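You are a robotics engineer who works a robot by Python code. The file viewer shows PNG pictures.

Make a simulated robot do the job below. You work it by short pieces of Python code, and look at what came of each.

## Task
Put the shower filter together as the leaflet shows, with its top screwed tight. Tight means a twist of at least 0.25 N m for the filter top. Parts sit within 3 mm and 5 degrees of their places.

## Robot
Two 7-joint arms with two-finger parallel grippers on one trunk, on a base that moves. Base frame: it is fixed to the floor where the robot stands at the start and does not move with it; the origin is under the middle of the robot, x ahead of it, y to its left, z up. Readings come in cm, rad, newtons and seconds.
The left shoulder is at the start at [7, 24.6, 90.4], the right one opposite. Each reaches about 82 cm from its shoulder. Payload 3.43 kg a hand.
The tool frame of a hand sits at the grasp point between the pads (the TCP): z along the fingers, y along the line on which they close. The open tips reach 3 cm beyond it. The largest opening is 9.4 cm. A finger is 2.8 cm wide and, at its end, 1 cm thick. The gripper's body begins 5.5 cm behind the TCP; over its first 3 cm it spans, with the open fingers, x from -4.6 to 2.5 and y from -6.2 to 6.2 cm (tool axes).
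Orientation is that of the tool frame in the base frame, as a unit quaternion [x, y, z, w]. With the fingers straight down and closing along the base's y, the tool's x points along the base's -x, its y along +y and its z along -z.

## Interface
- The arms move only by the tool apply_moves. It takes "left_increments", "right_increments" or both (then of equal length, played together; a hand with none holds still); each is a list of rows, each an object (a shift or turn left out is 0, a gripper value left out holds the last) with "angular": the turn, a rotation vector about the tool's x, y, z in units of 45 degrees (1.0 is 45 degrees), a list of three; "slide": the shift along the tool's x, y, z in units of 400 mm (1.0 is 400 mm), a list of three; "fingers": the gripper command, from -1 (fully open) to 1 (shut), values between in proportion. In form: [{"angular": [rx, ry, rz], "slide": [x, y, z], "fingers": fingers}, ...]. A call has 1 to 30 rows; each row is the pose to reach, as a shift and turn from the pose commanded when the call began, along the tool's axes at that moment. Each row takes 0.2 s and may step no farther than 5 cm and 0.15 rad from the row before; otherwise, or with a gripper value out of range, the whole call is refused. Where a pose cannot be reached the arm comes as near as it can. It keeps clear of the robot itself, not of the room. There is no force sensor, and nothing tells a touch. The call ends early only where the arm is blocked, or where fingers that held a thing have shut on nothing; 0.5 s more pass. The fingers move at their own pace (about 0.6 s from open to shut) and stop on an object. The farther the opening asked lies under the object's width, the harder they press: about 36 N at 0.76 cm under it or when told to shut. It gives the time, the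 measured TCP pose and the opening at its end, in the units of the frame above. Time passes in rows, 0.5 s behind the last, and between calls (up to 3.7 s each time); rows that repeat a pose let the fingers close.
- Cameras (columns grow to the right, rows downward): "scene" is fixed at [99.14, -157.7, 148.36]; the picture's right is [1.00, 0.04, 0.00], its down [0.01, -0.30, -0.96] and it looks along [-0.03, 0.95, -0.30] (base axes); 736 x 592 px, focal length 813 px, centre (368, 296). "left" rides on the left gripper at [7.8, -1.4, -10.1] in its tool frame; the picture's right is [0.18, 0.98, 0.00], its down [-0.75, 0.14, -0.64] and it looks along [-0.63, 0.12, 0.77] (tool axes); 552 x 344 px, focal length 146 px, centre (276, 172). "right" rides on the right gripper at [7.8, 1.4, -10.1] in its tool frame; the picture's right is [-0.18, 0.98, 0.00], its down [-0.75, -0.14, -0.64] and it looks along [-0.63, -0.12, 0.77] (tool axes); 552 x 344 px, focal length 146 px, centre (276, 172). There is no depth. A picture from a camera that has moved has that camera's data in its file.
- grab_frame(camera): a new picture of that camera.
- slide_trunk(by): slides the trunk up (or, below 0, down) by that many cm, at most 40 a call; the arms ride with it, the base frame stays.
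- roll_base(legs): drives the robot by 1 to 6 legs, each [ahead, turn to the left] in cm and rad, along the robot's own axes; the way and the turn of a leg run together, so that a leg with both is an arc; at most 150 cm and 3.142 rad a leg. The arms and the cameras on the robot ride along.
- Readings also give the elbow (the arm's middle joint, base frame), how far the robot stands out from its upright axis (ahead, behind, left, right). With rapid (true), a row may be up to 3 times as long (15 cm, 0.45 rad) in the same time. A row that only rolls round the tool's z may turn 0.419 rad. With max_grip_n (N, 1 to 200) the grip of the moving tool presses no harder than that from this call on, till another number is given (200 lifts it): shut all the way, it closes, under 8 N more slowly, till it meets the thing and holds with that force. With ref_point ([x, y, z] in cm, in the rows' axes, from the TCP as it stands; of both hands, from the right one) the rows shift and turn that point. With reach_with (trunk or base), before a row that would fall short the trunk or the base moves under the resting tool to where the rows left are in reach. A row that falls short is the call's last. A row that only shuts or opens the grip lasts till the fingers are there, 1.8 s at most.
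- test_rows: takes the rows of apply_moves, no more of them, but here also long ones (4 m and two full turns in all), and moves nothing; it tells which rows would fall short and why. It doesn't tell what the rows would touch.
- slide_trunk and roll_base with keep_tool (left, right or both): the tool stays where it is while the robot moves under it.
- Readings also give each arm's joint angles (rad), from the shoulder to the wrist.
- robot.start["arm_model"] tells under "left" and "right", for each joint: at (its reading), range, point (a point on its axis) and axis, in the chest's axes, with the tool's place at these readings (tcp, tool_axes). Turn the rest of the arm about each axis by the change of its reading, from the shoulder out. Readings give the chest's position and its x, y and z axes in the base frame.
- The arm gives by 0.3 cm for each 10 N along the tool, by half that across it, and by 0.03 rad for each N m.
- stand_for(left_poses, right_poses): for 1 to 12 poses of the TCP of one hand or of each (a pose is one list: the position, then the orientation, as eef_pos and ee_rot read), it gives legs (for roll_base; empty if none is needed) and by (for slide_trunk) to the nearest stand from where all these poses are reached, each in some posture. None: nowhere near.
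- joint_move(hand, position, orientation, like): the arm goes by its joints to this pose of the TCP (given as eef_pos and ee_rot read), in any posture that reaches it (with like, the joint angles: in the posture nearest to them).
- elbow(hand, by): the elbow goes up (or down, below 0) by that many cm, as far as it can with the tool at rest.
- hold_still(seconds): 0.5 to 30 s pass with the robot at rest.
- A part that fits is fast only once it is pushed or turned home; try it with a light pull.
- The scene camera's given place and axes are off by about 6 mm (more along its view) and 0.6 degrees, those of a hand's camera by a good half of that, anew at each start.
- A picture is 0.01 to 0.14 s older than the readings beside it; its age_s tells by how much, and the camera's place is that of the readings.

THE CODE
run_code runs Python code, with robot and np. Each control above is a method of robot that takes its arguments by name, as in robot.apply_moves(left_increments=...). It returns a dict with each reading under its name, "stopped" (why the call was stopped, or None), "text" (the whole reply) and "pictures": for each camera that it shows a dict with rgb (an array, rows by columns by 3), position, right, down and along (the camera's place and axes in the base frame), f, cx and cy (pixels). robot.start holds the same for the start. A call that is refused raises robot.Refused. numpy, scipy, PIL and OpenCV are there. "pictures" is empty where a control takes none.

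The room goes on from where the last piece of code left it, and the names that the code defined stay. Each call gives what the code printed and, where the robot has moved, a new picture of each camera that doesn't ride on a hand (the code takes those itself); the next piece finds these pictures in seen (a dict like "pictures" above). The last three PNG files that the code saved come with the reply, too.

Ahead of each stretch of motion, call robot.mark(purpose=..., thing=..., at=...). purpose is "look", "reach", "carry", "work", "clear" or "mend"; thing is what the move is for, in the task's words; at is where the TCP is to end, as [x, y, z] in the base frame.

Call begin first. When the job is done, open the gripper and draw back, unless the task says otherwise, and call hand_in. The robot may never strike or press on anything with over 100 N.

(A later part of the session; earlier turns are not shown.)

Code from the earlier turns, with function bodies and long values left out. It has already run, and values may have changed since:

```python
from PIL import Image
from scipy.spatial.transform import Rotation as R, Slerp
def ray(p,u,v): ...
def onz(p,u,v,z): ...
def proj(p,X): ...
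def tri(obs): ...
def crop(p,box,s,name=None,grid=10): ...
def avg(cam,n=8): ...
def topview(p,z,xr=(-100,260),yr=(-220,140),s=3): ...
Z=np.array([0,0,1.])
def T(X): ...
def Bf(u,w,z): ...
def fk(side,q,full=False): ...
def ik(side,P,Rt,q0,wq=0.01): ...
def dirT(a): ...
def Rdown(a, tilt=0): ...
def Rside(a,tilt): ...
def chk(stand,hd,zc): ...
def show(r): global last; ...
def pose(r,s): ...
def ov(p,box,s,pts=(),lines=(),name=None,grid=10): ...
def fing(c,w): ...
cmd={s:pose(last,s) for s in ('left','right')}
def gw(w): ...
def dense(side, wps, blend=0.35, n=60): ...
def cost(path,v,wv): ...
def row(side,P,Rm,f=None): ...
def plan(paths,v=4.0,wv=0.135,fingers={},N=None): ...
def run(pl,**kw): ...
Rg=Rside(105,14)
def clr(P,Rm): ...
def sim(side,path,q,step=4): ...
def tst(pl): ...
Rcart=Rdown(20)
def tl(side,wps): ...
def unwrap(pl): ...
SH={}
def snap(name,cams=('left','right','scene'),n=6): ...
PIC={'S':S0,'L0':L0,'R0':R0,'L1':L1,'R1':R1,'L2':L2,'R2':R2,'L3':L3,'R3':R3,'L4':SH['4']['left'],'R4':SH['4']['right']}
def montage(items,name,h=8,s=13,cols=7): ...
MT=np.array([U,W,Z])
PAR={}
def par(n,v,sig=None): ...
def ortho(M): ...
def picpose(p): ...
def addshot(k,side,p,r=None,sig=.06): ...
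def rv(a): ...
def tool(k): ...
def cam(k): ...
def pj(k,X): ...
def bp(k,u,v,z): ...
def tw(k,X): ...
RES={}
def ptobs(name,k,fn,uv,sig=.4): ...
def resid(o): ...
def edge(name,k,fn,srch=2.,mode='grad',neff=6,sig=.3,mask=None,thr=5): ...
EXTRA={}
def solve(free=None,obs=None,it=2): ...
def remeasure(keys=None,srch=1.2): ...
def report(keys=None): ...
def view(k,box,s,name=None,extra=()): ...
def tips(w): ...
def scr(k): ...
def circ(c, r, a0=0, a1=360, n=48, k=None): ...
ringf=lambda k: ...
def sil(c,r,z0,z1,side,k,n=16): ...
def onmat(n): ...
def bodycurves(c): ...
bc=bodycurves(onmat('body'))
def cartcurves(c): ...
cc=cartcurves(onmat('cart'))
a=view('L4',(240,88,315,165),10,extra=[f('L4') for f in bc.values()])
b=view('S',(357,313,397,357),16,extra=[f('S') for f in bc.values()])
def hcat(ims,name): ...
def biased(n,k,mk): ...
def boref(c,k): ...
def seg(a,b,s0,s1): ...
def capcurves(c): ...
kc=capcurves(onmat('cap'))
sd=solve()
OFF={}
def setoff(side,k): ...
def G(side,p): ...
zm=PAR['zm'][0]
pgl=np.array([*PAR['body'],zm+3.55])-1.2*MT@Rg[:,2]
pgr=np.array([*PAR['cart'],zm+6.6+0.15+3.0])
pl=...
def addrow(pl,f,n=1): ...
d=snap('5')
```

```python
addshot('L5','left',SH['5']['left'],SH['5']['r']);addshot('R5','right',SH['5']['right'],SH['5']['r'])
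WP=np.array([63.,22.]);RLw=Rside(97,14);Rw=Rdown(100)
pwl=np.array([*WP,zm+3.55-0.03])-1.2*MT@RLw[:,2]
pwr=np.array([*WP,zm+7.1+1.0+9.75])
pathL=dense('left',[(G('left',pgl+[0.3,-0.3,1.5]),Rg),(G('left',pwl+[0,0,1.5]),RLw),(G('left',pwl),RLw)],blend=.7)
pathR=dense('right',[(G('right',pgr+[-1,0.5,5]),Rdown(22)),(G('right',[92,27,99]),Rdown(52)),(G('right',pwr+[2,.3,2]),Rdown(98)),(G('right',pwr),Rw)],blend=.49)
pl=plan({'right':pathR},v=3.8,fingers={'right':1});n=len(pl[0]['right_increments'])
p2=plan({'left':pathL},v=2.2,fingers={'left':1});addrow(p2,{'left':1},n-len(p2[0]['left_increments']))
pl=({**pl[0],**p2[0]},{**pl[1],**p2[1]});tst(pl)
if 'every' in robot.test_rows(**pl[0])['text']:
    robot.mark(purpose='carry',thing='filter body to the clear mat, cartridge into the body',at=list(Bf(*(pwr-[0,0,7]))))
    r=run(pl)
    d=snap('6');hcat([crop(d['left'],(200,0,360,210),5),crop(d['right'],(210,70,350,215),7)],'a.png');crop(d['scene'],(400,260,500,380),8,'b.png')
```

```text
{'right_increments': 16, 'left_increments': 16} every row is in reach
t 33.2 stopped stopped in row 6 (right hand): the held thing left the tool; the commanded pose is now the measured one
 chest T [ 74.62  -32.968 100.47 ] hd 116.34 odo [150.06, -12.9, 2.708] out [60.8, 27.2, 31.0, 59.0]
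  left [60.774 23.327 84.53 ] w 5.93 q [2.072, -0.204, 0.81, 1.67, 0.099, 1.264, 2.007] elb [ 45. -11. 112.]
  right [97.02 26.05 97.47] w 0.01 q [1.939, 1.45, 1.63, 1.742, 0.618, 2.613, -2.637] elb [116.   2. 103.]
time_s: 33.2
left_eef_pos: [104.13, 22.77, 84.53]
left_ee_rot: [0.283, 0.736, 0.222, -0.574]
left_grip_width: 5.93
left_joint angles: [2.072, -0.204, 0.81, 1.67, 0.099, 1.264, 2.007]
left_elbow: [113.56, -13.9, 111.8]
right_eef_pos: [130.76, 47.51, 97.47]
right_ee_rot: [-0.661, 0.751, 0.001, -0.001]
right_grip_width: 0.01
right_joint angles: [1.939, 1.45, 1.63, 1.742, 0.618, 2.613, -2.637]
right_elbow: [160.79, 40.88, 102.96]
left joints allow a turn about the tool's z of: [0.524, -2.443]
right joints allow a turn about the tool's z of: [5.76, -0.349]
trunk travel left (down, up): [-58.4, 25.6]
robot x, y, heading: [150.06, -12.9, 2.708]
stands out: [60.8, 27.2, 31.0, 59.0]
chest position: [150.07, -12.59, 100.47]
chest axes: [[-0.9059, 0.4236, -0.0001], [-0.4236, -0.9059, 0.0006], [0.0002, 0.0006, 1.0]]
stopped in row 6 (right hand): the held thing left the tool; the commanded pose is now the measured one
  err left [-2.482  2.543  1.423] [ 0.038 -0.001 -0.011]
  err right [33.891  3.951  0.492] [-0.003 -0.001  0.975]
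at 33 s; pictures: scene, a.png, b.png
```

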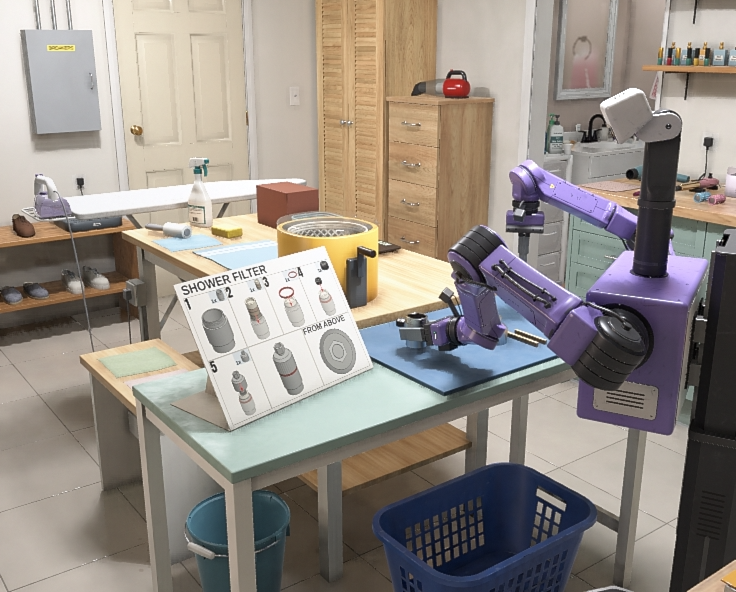

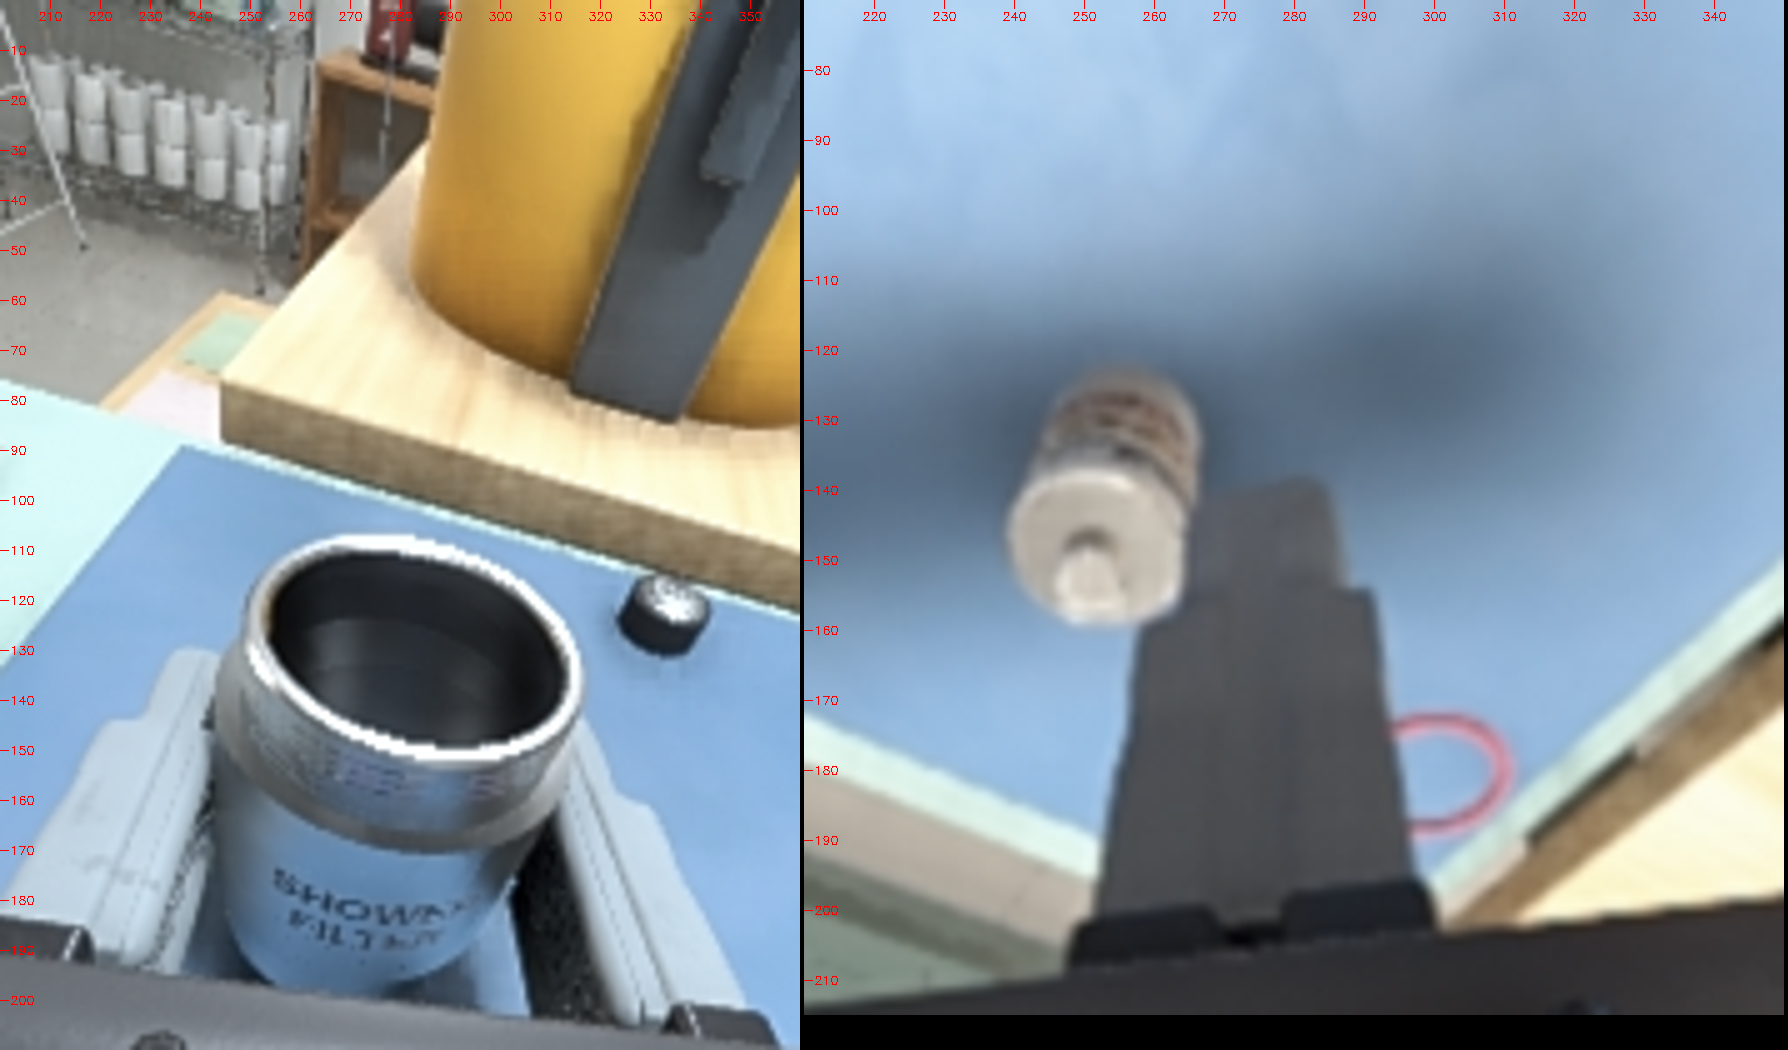

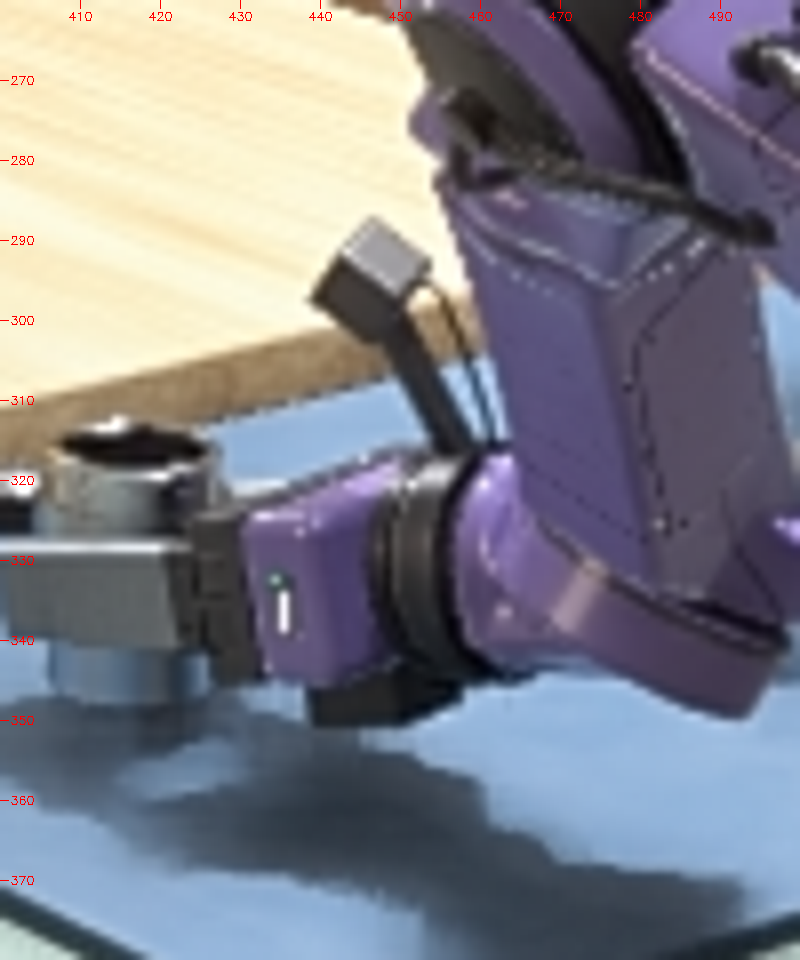

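```python
for s in cmd: cmd[s]=pose(last,s)
g=robot.grab_frame(camera='right');print(g['text'])
d=snap('6b');crop(d['right'],(0,0,552,260),3,'r.png',20);crop(d['left'],(0,0,552,260),3,'l.png',20)
hcat([crop(SH['6']['right'],(225,110,285,170),12),crop(d['right'],(225,110,285,170),12)],'a.png')
```

```text
taken
at 33 s; pictures: r.png, l.png, a.png
```

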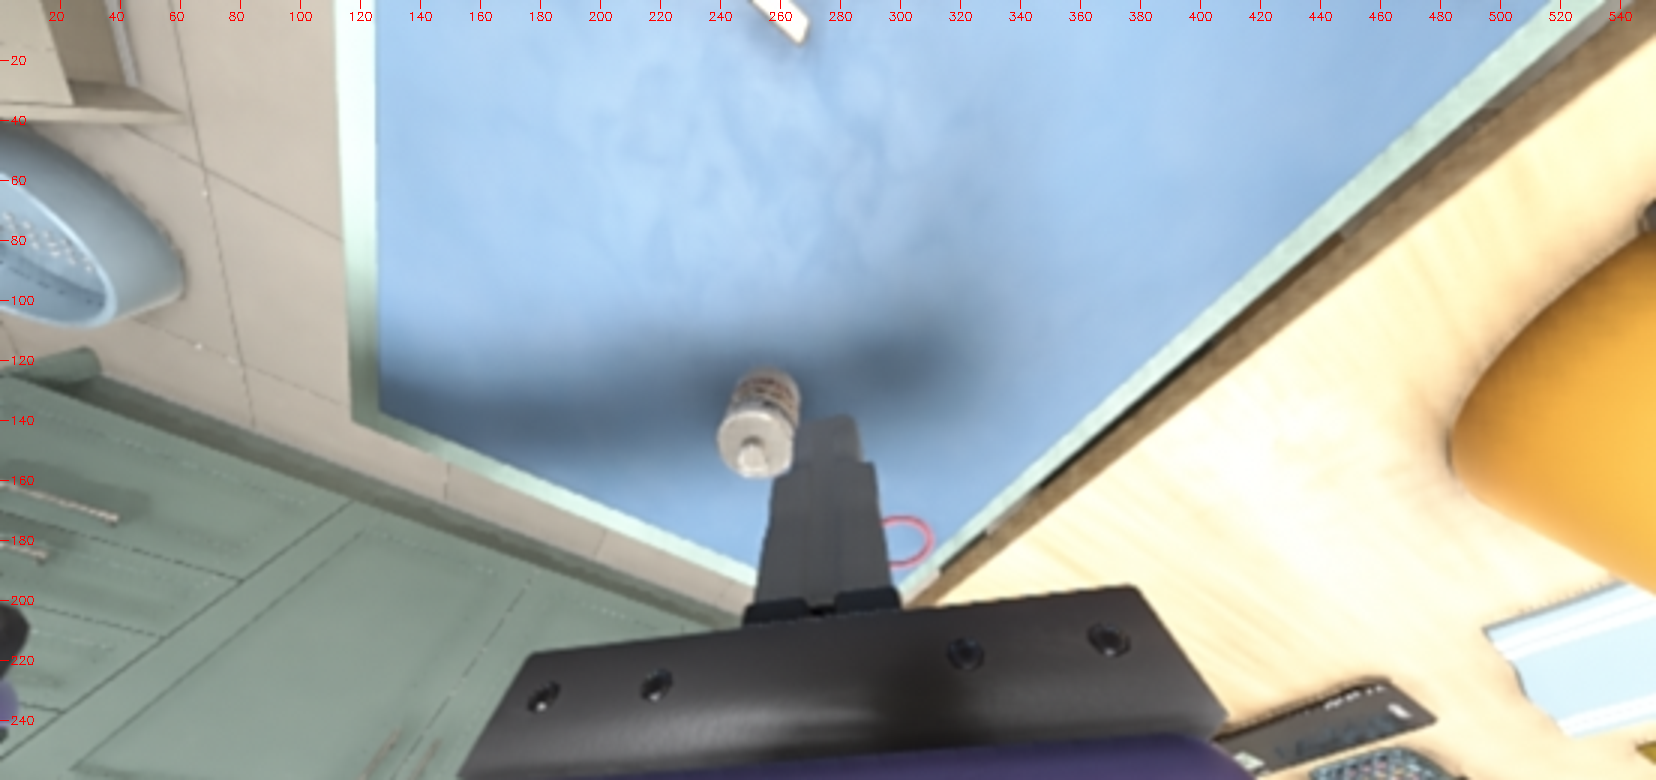

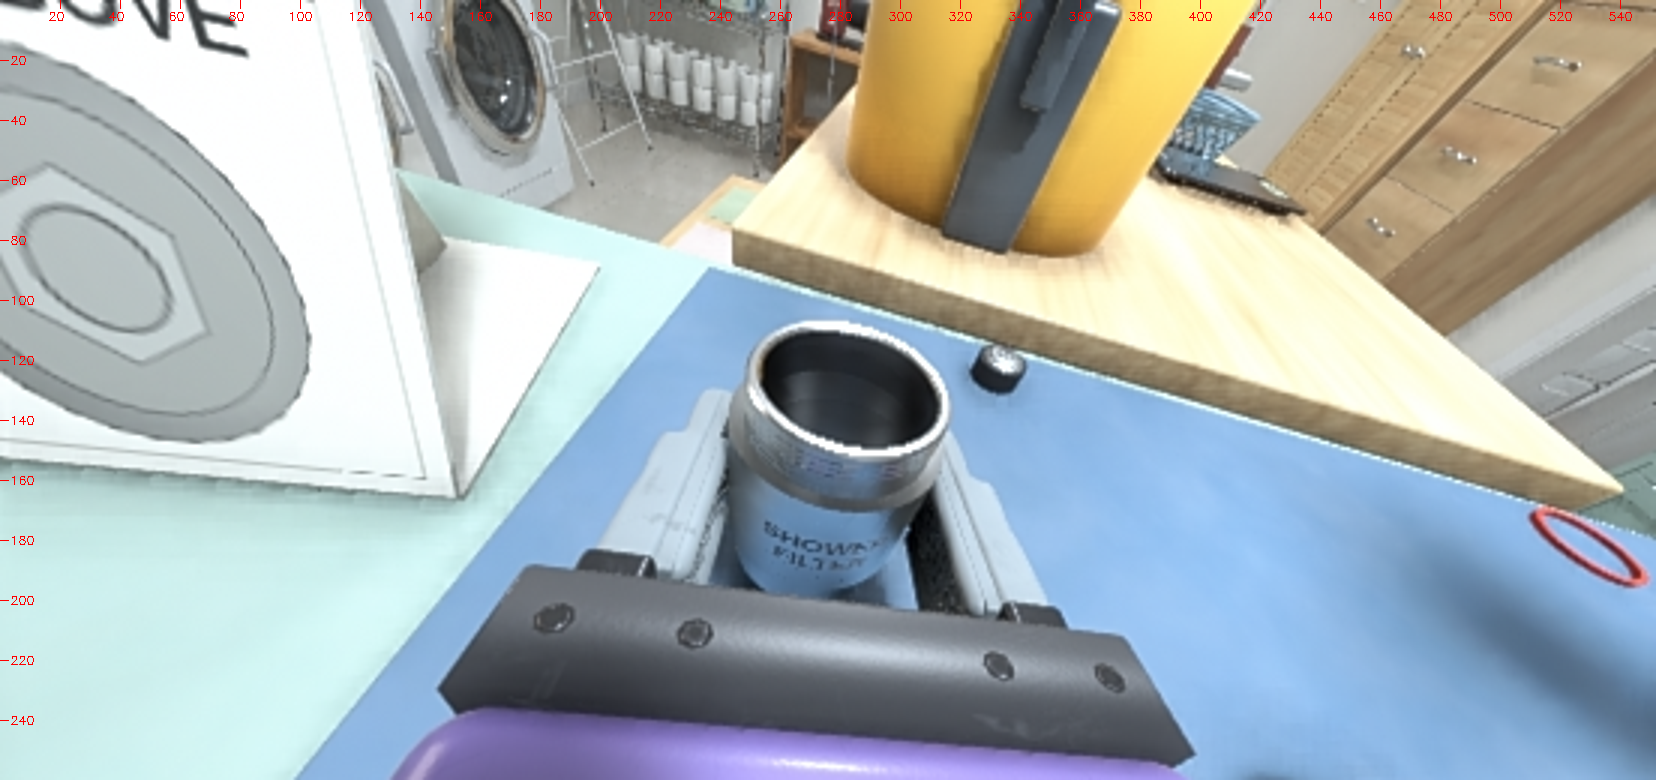

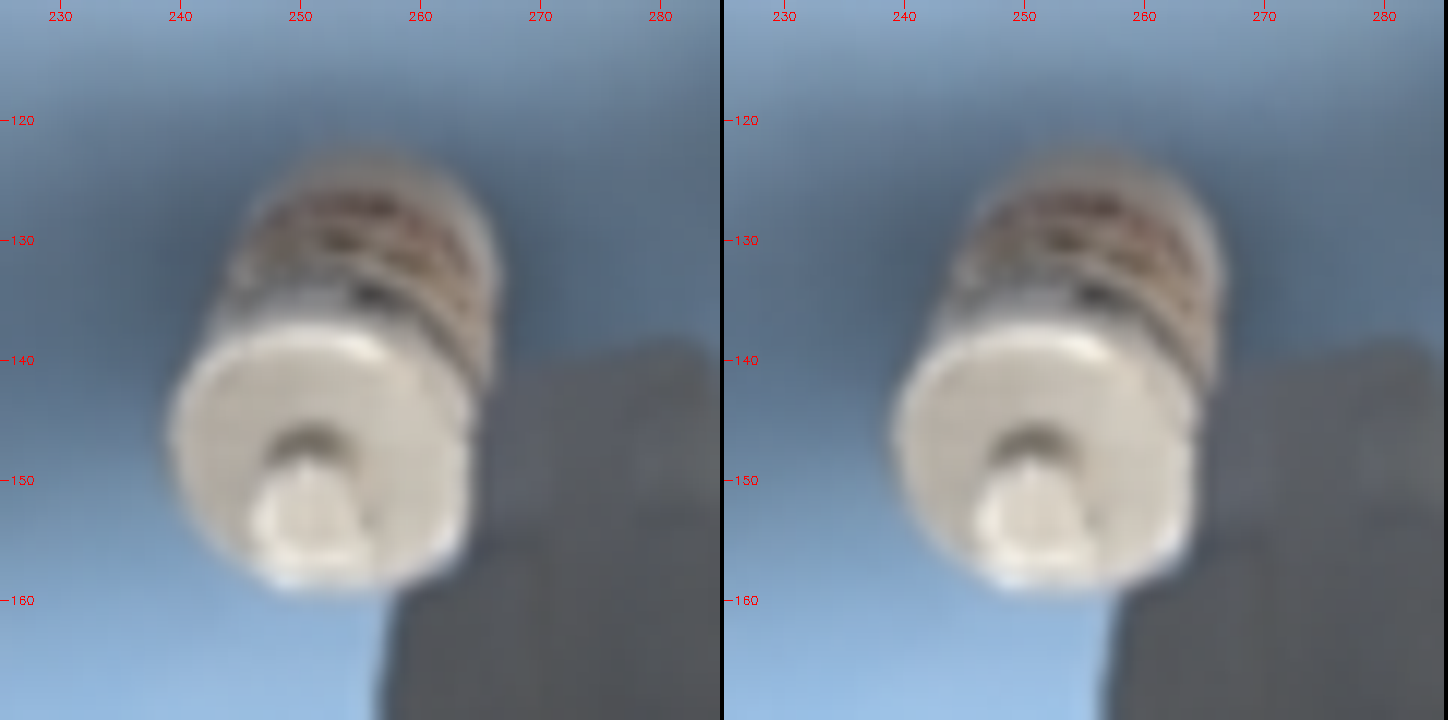

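```python
addshot('L6','left',SH['6b']['left'],SH['6']['r']);addshot('R6','right',SH['6b']['right'],SH['6']['r']);addshot('S5','scene',SH['5']['scene']);addshot('S6','scene',SH['6b']['scene'])
print('cmd5',T(SH['5']['cmd']['right'][0]),'R5',tool('R5')[0],'L5',T(SH['5']['cmd']['left'][0]),tool('L5')[0])
par('cart2',bp('R6',251.7,148.3,zm+6.6)[:2]);print(PAR['cart2'])
cc2=cartcurves(onmat('cart2'))
def full(c): return [circ(c,2.12),circ(c+6.6*Z,2.12),circ(c+6.6*Z,.74),circ(c+7.8*Z,.74)]
def fingl(k,w): return [tw(k,[[1.34,sg*(w/2+.05),0],[1.34,sg*(w/2+.05),2.97],[-1.34,sg*(w/2+.05),2.97]]) for sg in(-1,1)]
hcat([view('R5',(245,105,310,175),12,extra=full(onmat('cart')(0))+fingl('R5',1.48)),view('R6',(230,115,290,170),12,extra=full(onmat('cart2')(0))+fingl('R6',0))],'a.png')
hcat([view('S5',(550,260,585,310),16,extra=full(onmat('cart')(0))+fingl('R5',1.48)),view('S6',(505,225,545,275),16,extra=fingl('R6',0))],'b.png')
crop(PIC['L4'],(300,135,350,195),20,'c.png')
```

```text
cmd5 [111.287  23.822  88.878] R5 [111.243  23.96   88.99 ] L5 [53.546 29.614 83.137] [53.56  29.7   83.165]
[103.249  25.3  ]
at 33 s; pictures: a.png, b.png, c.png
```

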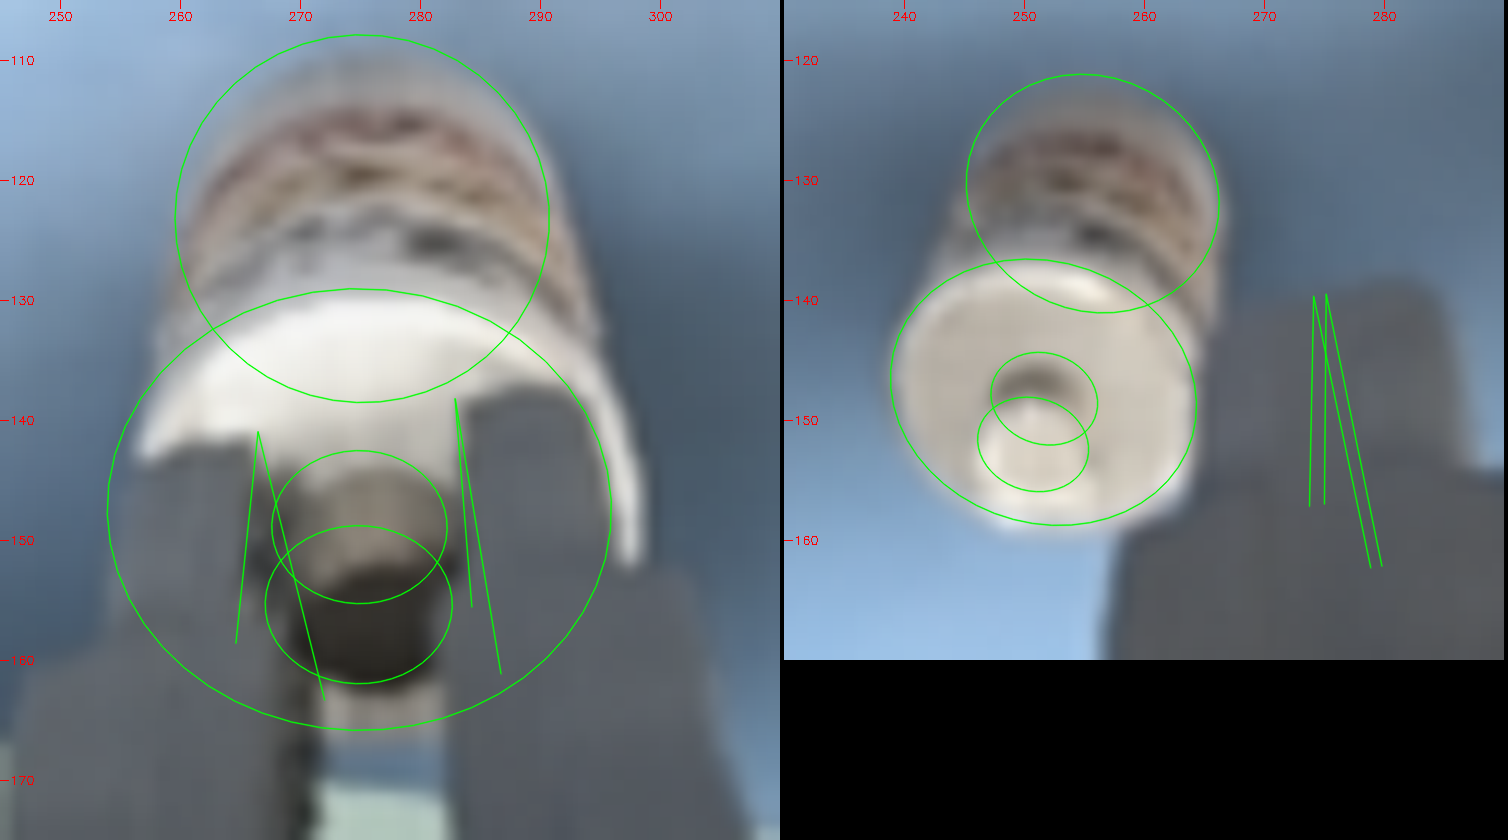

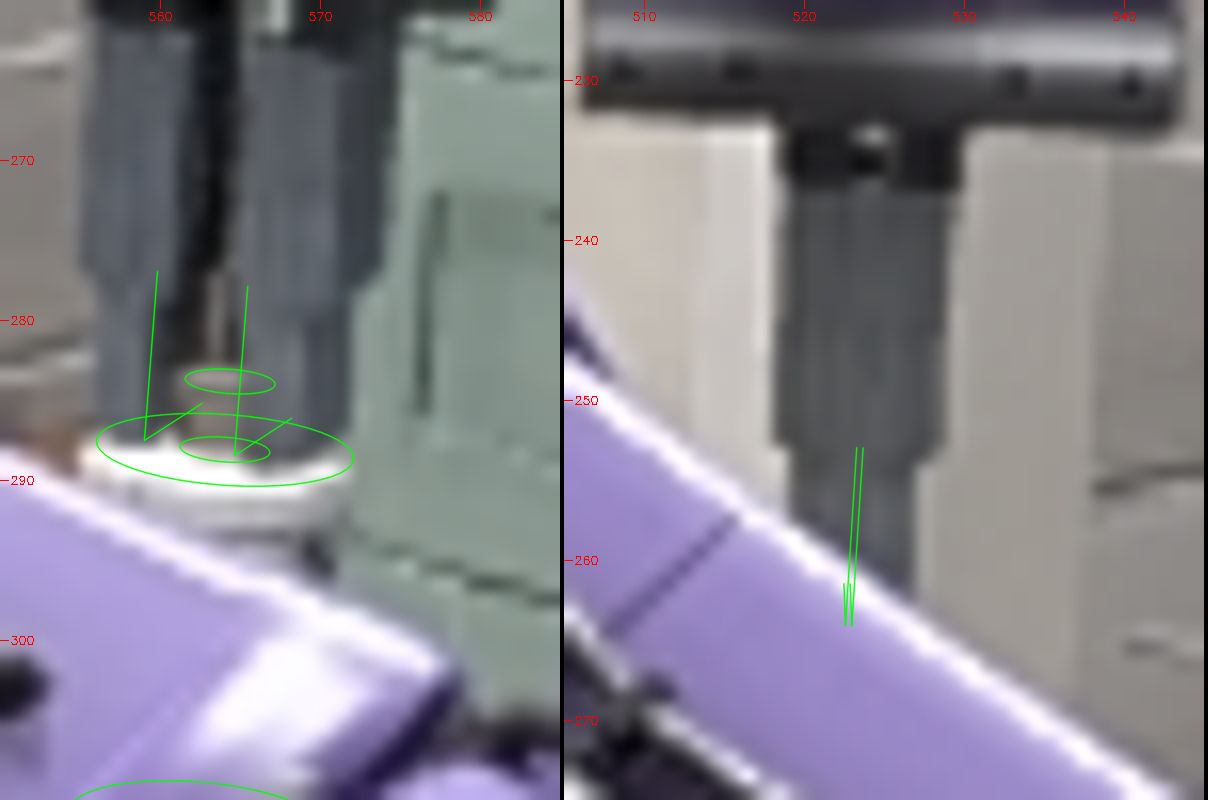

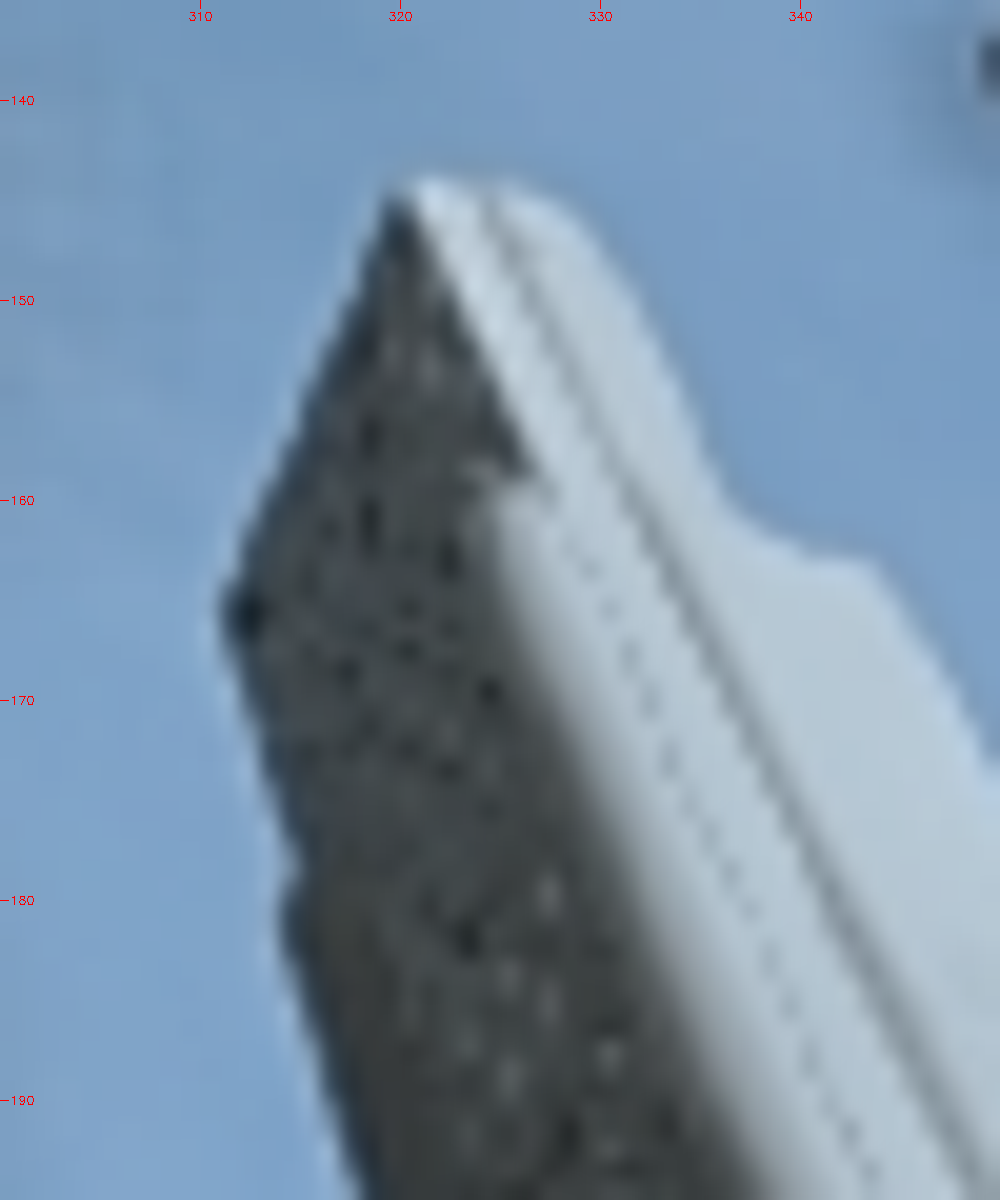

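```python
edge('ring','R6',ringf,2,'red',mask=lambda e:e[:,0]>298)
edge('cart2top','R6',lambda k:circ(onmat('cart2')(k)+PAR['cd'][1]*Z,PAR['cd'][0],100,280,36,k),2)
edge('cart2bot','R6',cc2['bot'],2,neff=2,thr=3);edge('cart2sL','R6',cc2['sL'],1.5,neff=2);edge('cart2sR','R6',cc2['sR'],1.5,neff=2)
edge('matfront','R6',seg('matFR','matFL',.02,.35),1.5,neff=4);edge('matback','R6',seg('matBR','matBL',.1,.55),1.5,neff=4);edge('matright','R6',seg('matFR','matBR',.05,.55),1.5,neff=3)
edge('ring','L6',ringf,3,'red');edge('matleft','L6',seg('matFL','matBL',.4,.98),2,neff=4)
ptobs('woodR','L6',lambda k:PAR['woodR'],(541.7,163.2),.6);ptobs('matBL','L6',lambda k:PAR['matBL'],(236.3,89.0))
for n in('bot','sL','sR'): edge('cap'+n,'L6',kc[n],2,neff=2)
sd=solve(it=1);remeasure();sd=solve(it=1);report([k for k in RES if k[-1]=='6'])
for n in('cam_left','cam_right','sh_L6','sh_R6','zm','cart2','cd','cap','ring'): print(n,PAR[n],sd[n])
zm=PAR['zm'][0]
for s,k in(('left','L6'),('right','R6')):
    P,Rt=tool(k);cmd[s]=(Bf(*P),MT.T@Rt);OFF[s]=np.zeros(3)
pwl[2]=tool('L5')[0][2]-0.13;print(pwl,pgl)
Rc2=Rdown(40);pgr=np.array([*PAR['cart2'],zm+6.6-1.9+3.0])
pathR=dense('right',[(G('right',pgr+[0,0,7]),Rc2),(G('right',pgr),Rc2)],blend=.4)
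pathL=dense('left',[(G('left',pwl+[0,0,1.3]),RLw),(G('left',pwl),RLw)],blend=.7)
pl=plan({'right':pathR,'left':pathL},v=2.0,fingers={'right':gw(6.6),'left':1})
addrow(pl,{'left':1,'right':gw(6.6)});addrow(pl,{'left':1,'right':1});tst(pl)
robot.mark(purpose='mend',thing='cartridge',at=list(Bf(*pgr)))
r=run(pl)
d=snap('7');hcat([crop(d['left'],(200,60,360,210),5),crop(d['right'],(210,90,350,215),7)],'a.png')
```

```text
ring@R6 n25 m-0.02 s0.07; cart2top@R6 n36 m0.01 s0.39; cart2bot@R6 n19 m-0.02 s0.21; cart2sL@R6 n14 m0.23 s0.57; cart2sR@R6 n16 m0.23 s0.30; matfront@R6 n27 m-0.03 s0.24; matback@R6 n39 m0.01 s0.12; matright@R6 n40 m-0.10 s0.15; ring@L6 n44 m-0.03 s0.25; matleft@L6 n40 m0.05 s0.12; woodR@L6 [-0.2  0.4]; matBL@L6 [0.1 0.1]; capbot@L6 n20 m-0.09 s0.11; capsL@L6 n6 m-0.09 s0.10; capsR@L6 n6 m0.04 s0.09; 
cam_left [-0.253  0.112  0.309 -0.002 -0.     0.001] [0.046 0.02  0.065 0.002 0.001 0.001]
cam_right [-0.153 -0.134  0.5    0.005  0.002 -0.002] [0.047 0.021 0.063 0.001 0.001 0.001]
sh_L6 [-0.082  0.019 -0.005 -0.001  0.001  0.001] [0.043 0.051 0.044 0.001 0.001 0.001]
sh_R6 [ 0.024 -0.041  0.032 -0.001 -0.001  0.   ] [0.048 0.047 0.04  0.001 0.001 0.001]
zm [79.081] [0.081]
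cart2 [103.502  25.385] [0.078 0.055]
cd [2.118 6.603 0.75  7.8  ] [0.017 0.101 0.5   0.5  ]
cap [68.663 40.705] [0.055 0.096]
ring [109.025  41.33    2.702] [0.072 0.071 0.016]
[63.142 20.844 83.035] [53.432 29.674 82.975]
{'right_increments': 11, 'left_increments': 11} every row is in reach
t 36.7 stopped None
 chest T [ 74.565 -32.988 100.44 ] hd 116.35 odo [150.06, -12.9, 2.708] out [57.5, 27.2, 31.1, 60.6]
  left [63.144 20.719 82.95 ] w 5.93 q [2.033, -0.215, 0.841, 1.737, 0.012, 1.367, 1.981] elb [ 45. -11. 111.]
  right [103.385  25.512  86.68 ] w 4.2 q [1.874, 1.695, 1.443, 1.84, 0.822, 2.175, -2.421] elb [120.  -3. 100.]
  err left [ 0.003 -0.126 -0.085] [ 0.     0.004 -0.003]
  err right [-0.117  0.127 -0.101] [-0.003  0.003  0.001]
at 37 s; pictures: scene, a.png
```

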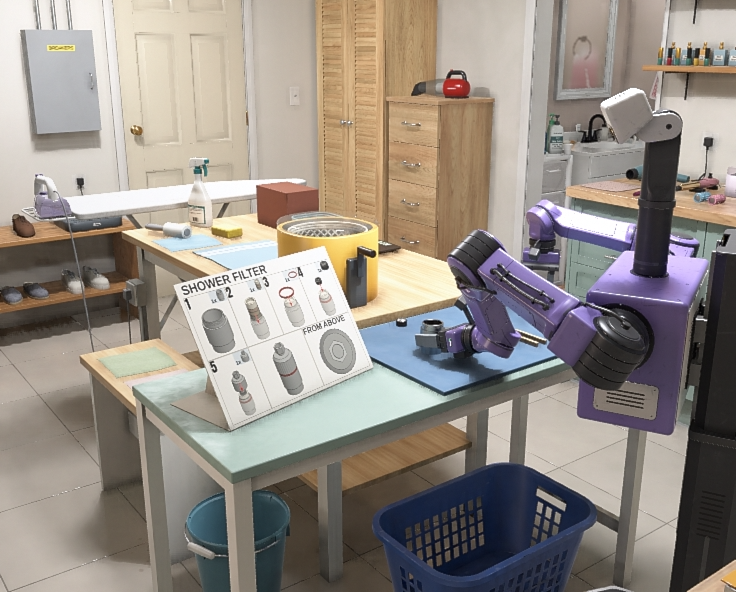

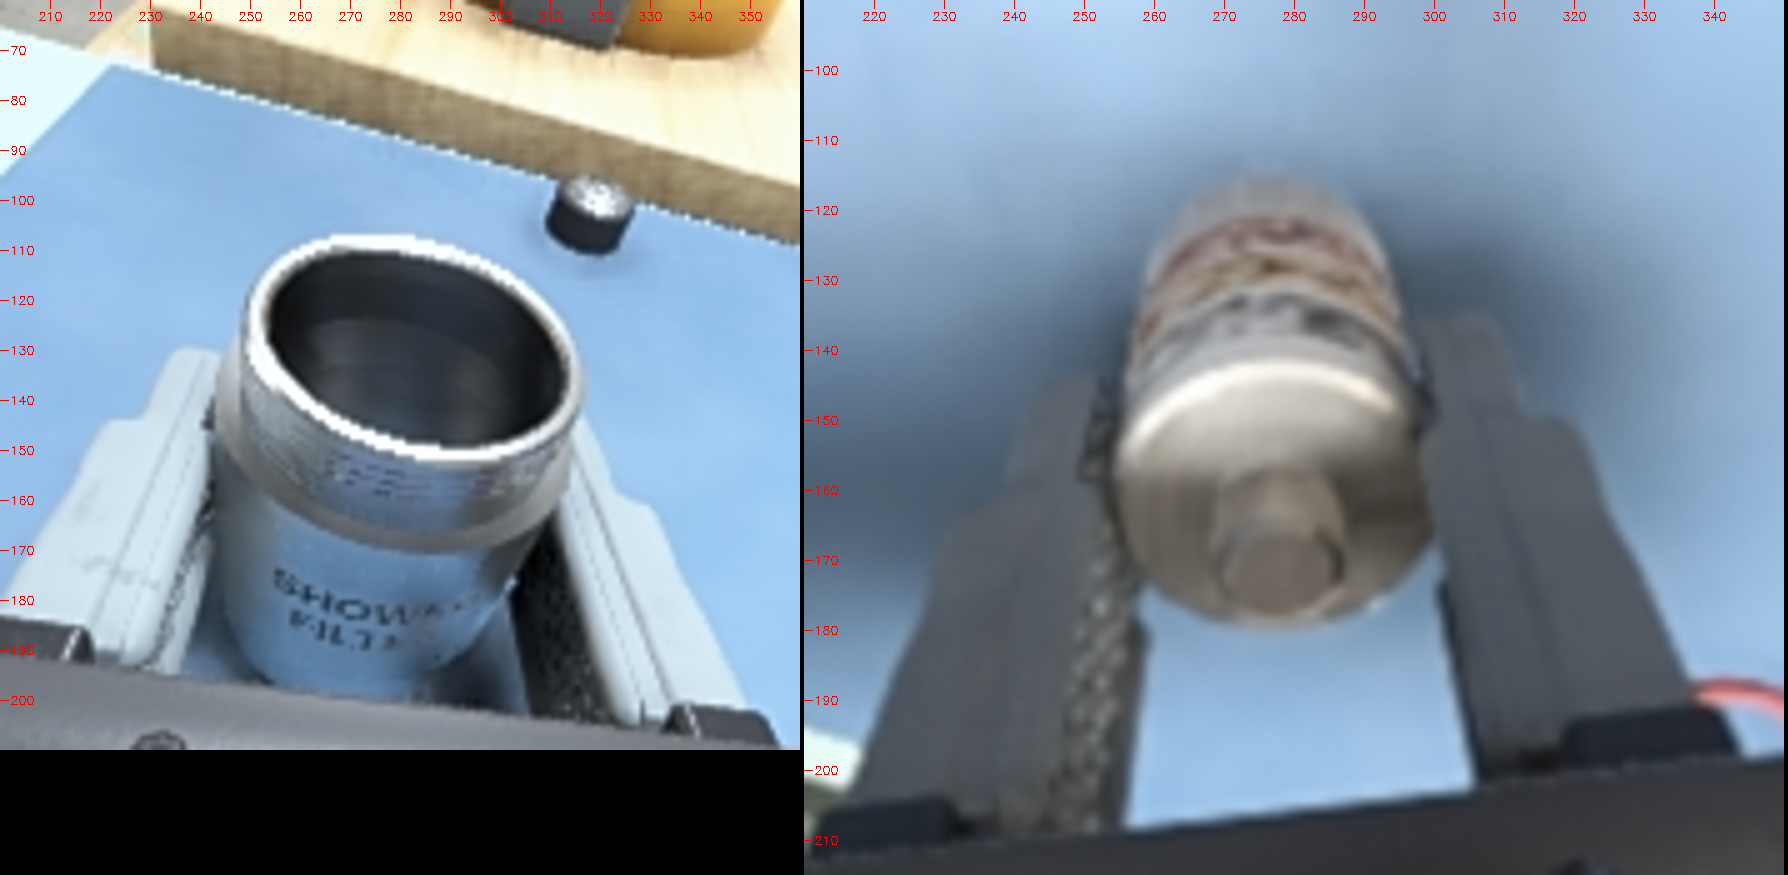

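```python
pwr=np.array([*WP,zm+7.1+1.0+7.7])
robot.mark(purpose='carry',thing='cartridge into the filter body',at=list(Bf(*(pwr-[0,0,5.5]))))
r=run(plan({'right':dense('right',[(G('right',pgr+[-.5,.2,3]),Rdown(41))])},v=1.8,fingers={'right':1}))
d=snap('8',('right',));hcat([crop(SH['7']['right'],(235,105,320,190),9),crop(d['right'],(235,105,320,190),9)],'a.png')
```

```text
t 37.8 stopped None
 chest T [ 74.565 -32.988 100.44 ] hd 116.34 odo [150.06, -12.9, 2.708] out [57.5, 27.2, 31.1, 60.6]
  left [63.144 20.719 82.95 ] w 5.93 q [2.033, -0.215, 0.841, 1.737, 0.012, 1.367, 1.981] elb [ 45. -11. 111.]
  right [102.952  25.755  89.7  ] w 4.2 q [1.897, 1.662, 1.497, 1.815, 0.766, 2.297, -2.506] elb [119.  -2. 100.]
  err left [ 0.003 -0.126 -0.085] [ 0.     0.004 -0.003]
  err right [-0.05   0.17  -0.081] [-0.001  0.002 -0.002]
at 38 s; pictures: scene, a.png
```

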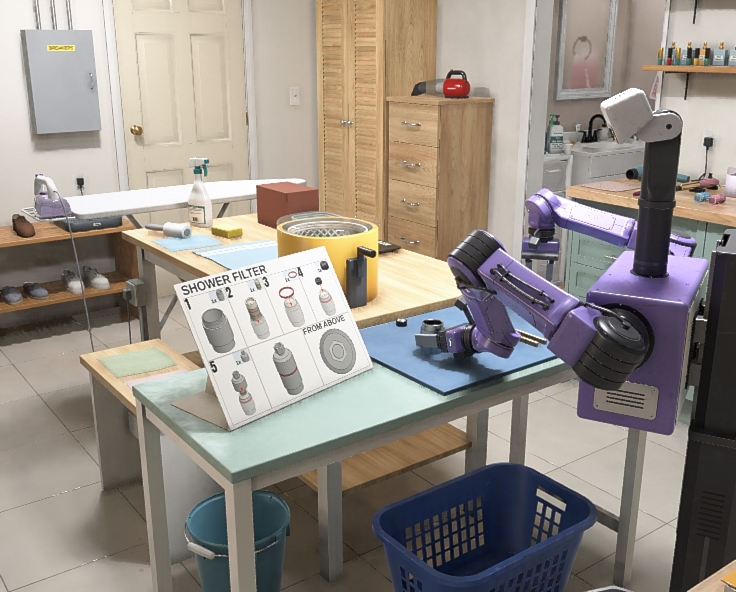

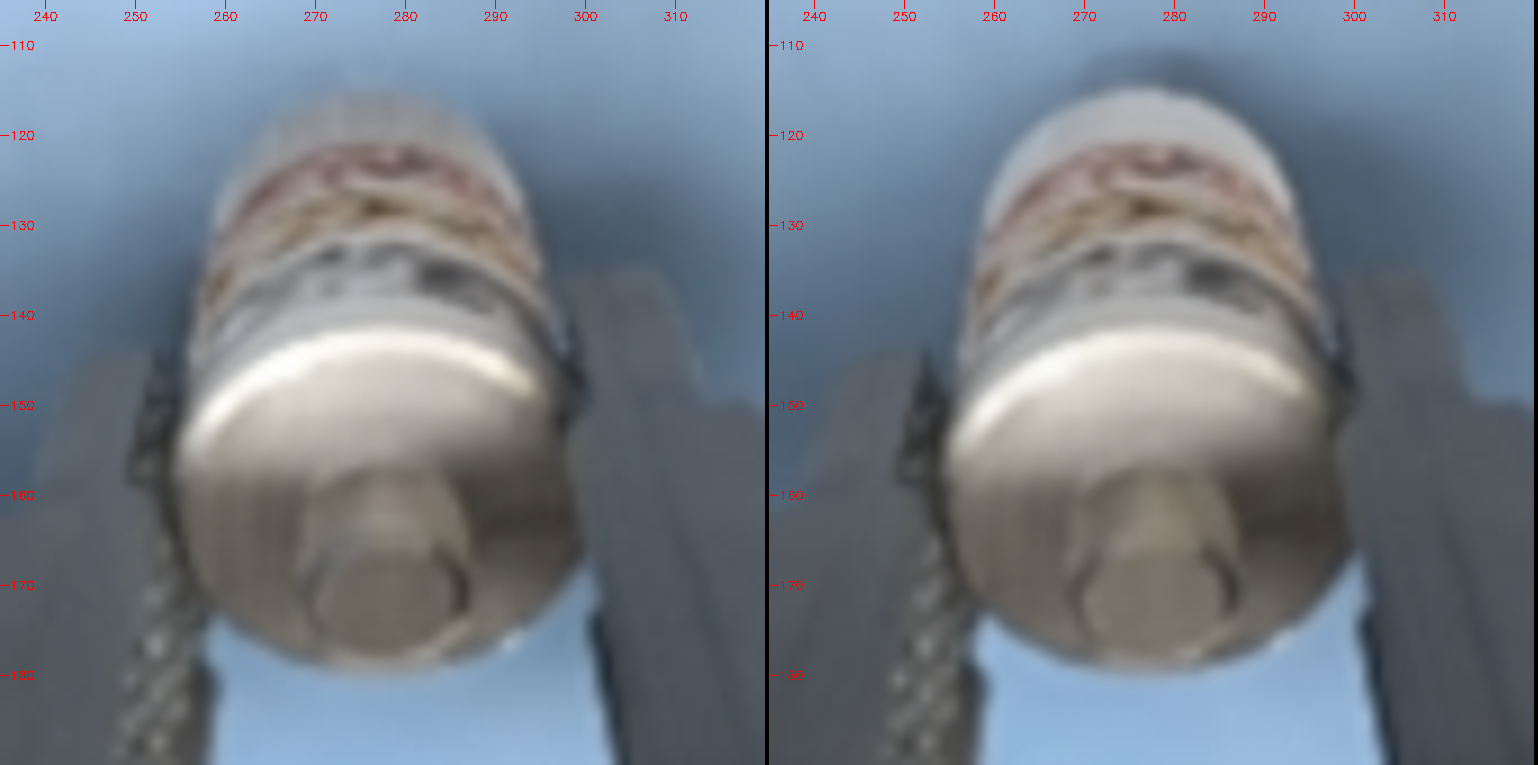

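```python
def plan(paths,v=4.0,wv=0.135,fingers={},N=None,ramp=3.):
    cs={s:cost(p,v,wv) for s,p in paths.items()};tot=max(c[-1] for c in cs.values())
    def prof(n):
        i=np.arange(n)+1;return np.minimum(1,np.minimum(i/ramp,(n+1-i)/ramp))
    n=1
    while prof(n).sum()<tot: n+=1
    n=max(n,N or 0);fr=np.cumsum(prof(n))/prof(n).sum();out={};end={}
    for s,(P,Rs) in paths.items():
        c=cs[s];x=np.clip(fr*c[-1],0,c[-1]);Pi=np.stack([np.interp(x,c,P[:,i]) for i in range(3)],1);Ri=Slerp(c,Rs)(x).as_matrix()
        out[s+'_increments']=[row(s,Pi[i],Ri[i],fingers.get(s)) for i in range(n)];end[s]=(Pi[-1],Ri[-1])
    return unwrap((out,end))
def safe(pl,**kw):
    t=robot.test_rows(**pl[0])['text'];print({k:len(v) for k,v in pl[0].items()},t)
    assert 'every row' in t
    return run(pl,**kw)
pathR=dense('right',[(G('right',[96,27.5,95]),Rdown(52)),(G('right',[80,27,96.5]),Rdown(76)),(G('right',pwr+[2,.4,1.5]),Rdown(98)),(G('right',pwr),Rw)],blend=.49)
r=safe(plan({'right':pathR},v=3.0,fingers={'right':1},ramp=5))
d=snap('9');hcat([crop(d['left'],(200,0,360,190),5),crop(d['right'],(220,70,340,190),8)],'a.png');crop(d['scene'],(400,260,470,360),10,'b.png')
```

```text
{'right_increments': 19} every row is in reach
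t 42.1 stopped None
 chest T [ 74.551 -32.99  100.49 ] hd 116.34 odo [150.06, -12.9, 2.708] out [59.7, 27.2, 31.1, 45.2]
  left [63.138 20.711 82.95 ] w 5.93 q [2.032, -0.215, 0.841, 1.737, 0.012, 1.367, 1.983] elb [ 45. -11. 111.]
  right [63.01  22.041 94.84 ] w 4.2 q [1.789, 0.586, 1.651, 1.482, 0.935, 2.232, -2.731] elb [ 95.  13. 106.]
  err left [-0.004 -0.134 -0.085] [ 0.     0.004 -0.003]
  err right [ 0.01   0.041 -0.041] [-0.002 -0.006  0.003]
at 42 s; pictures: scene, a.png, b.png
```

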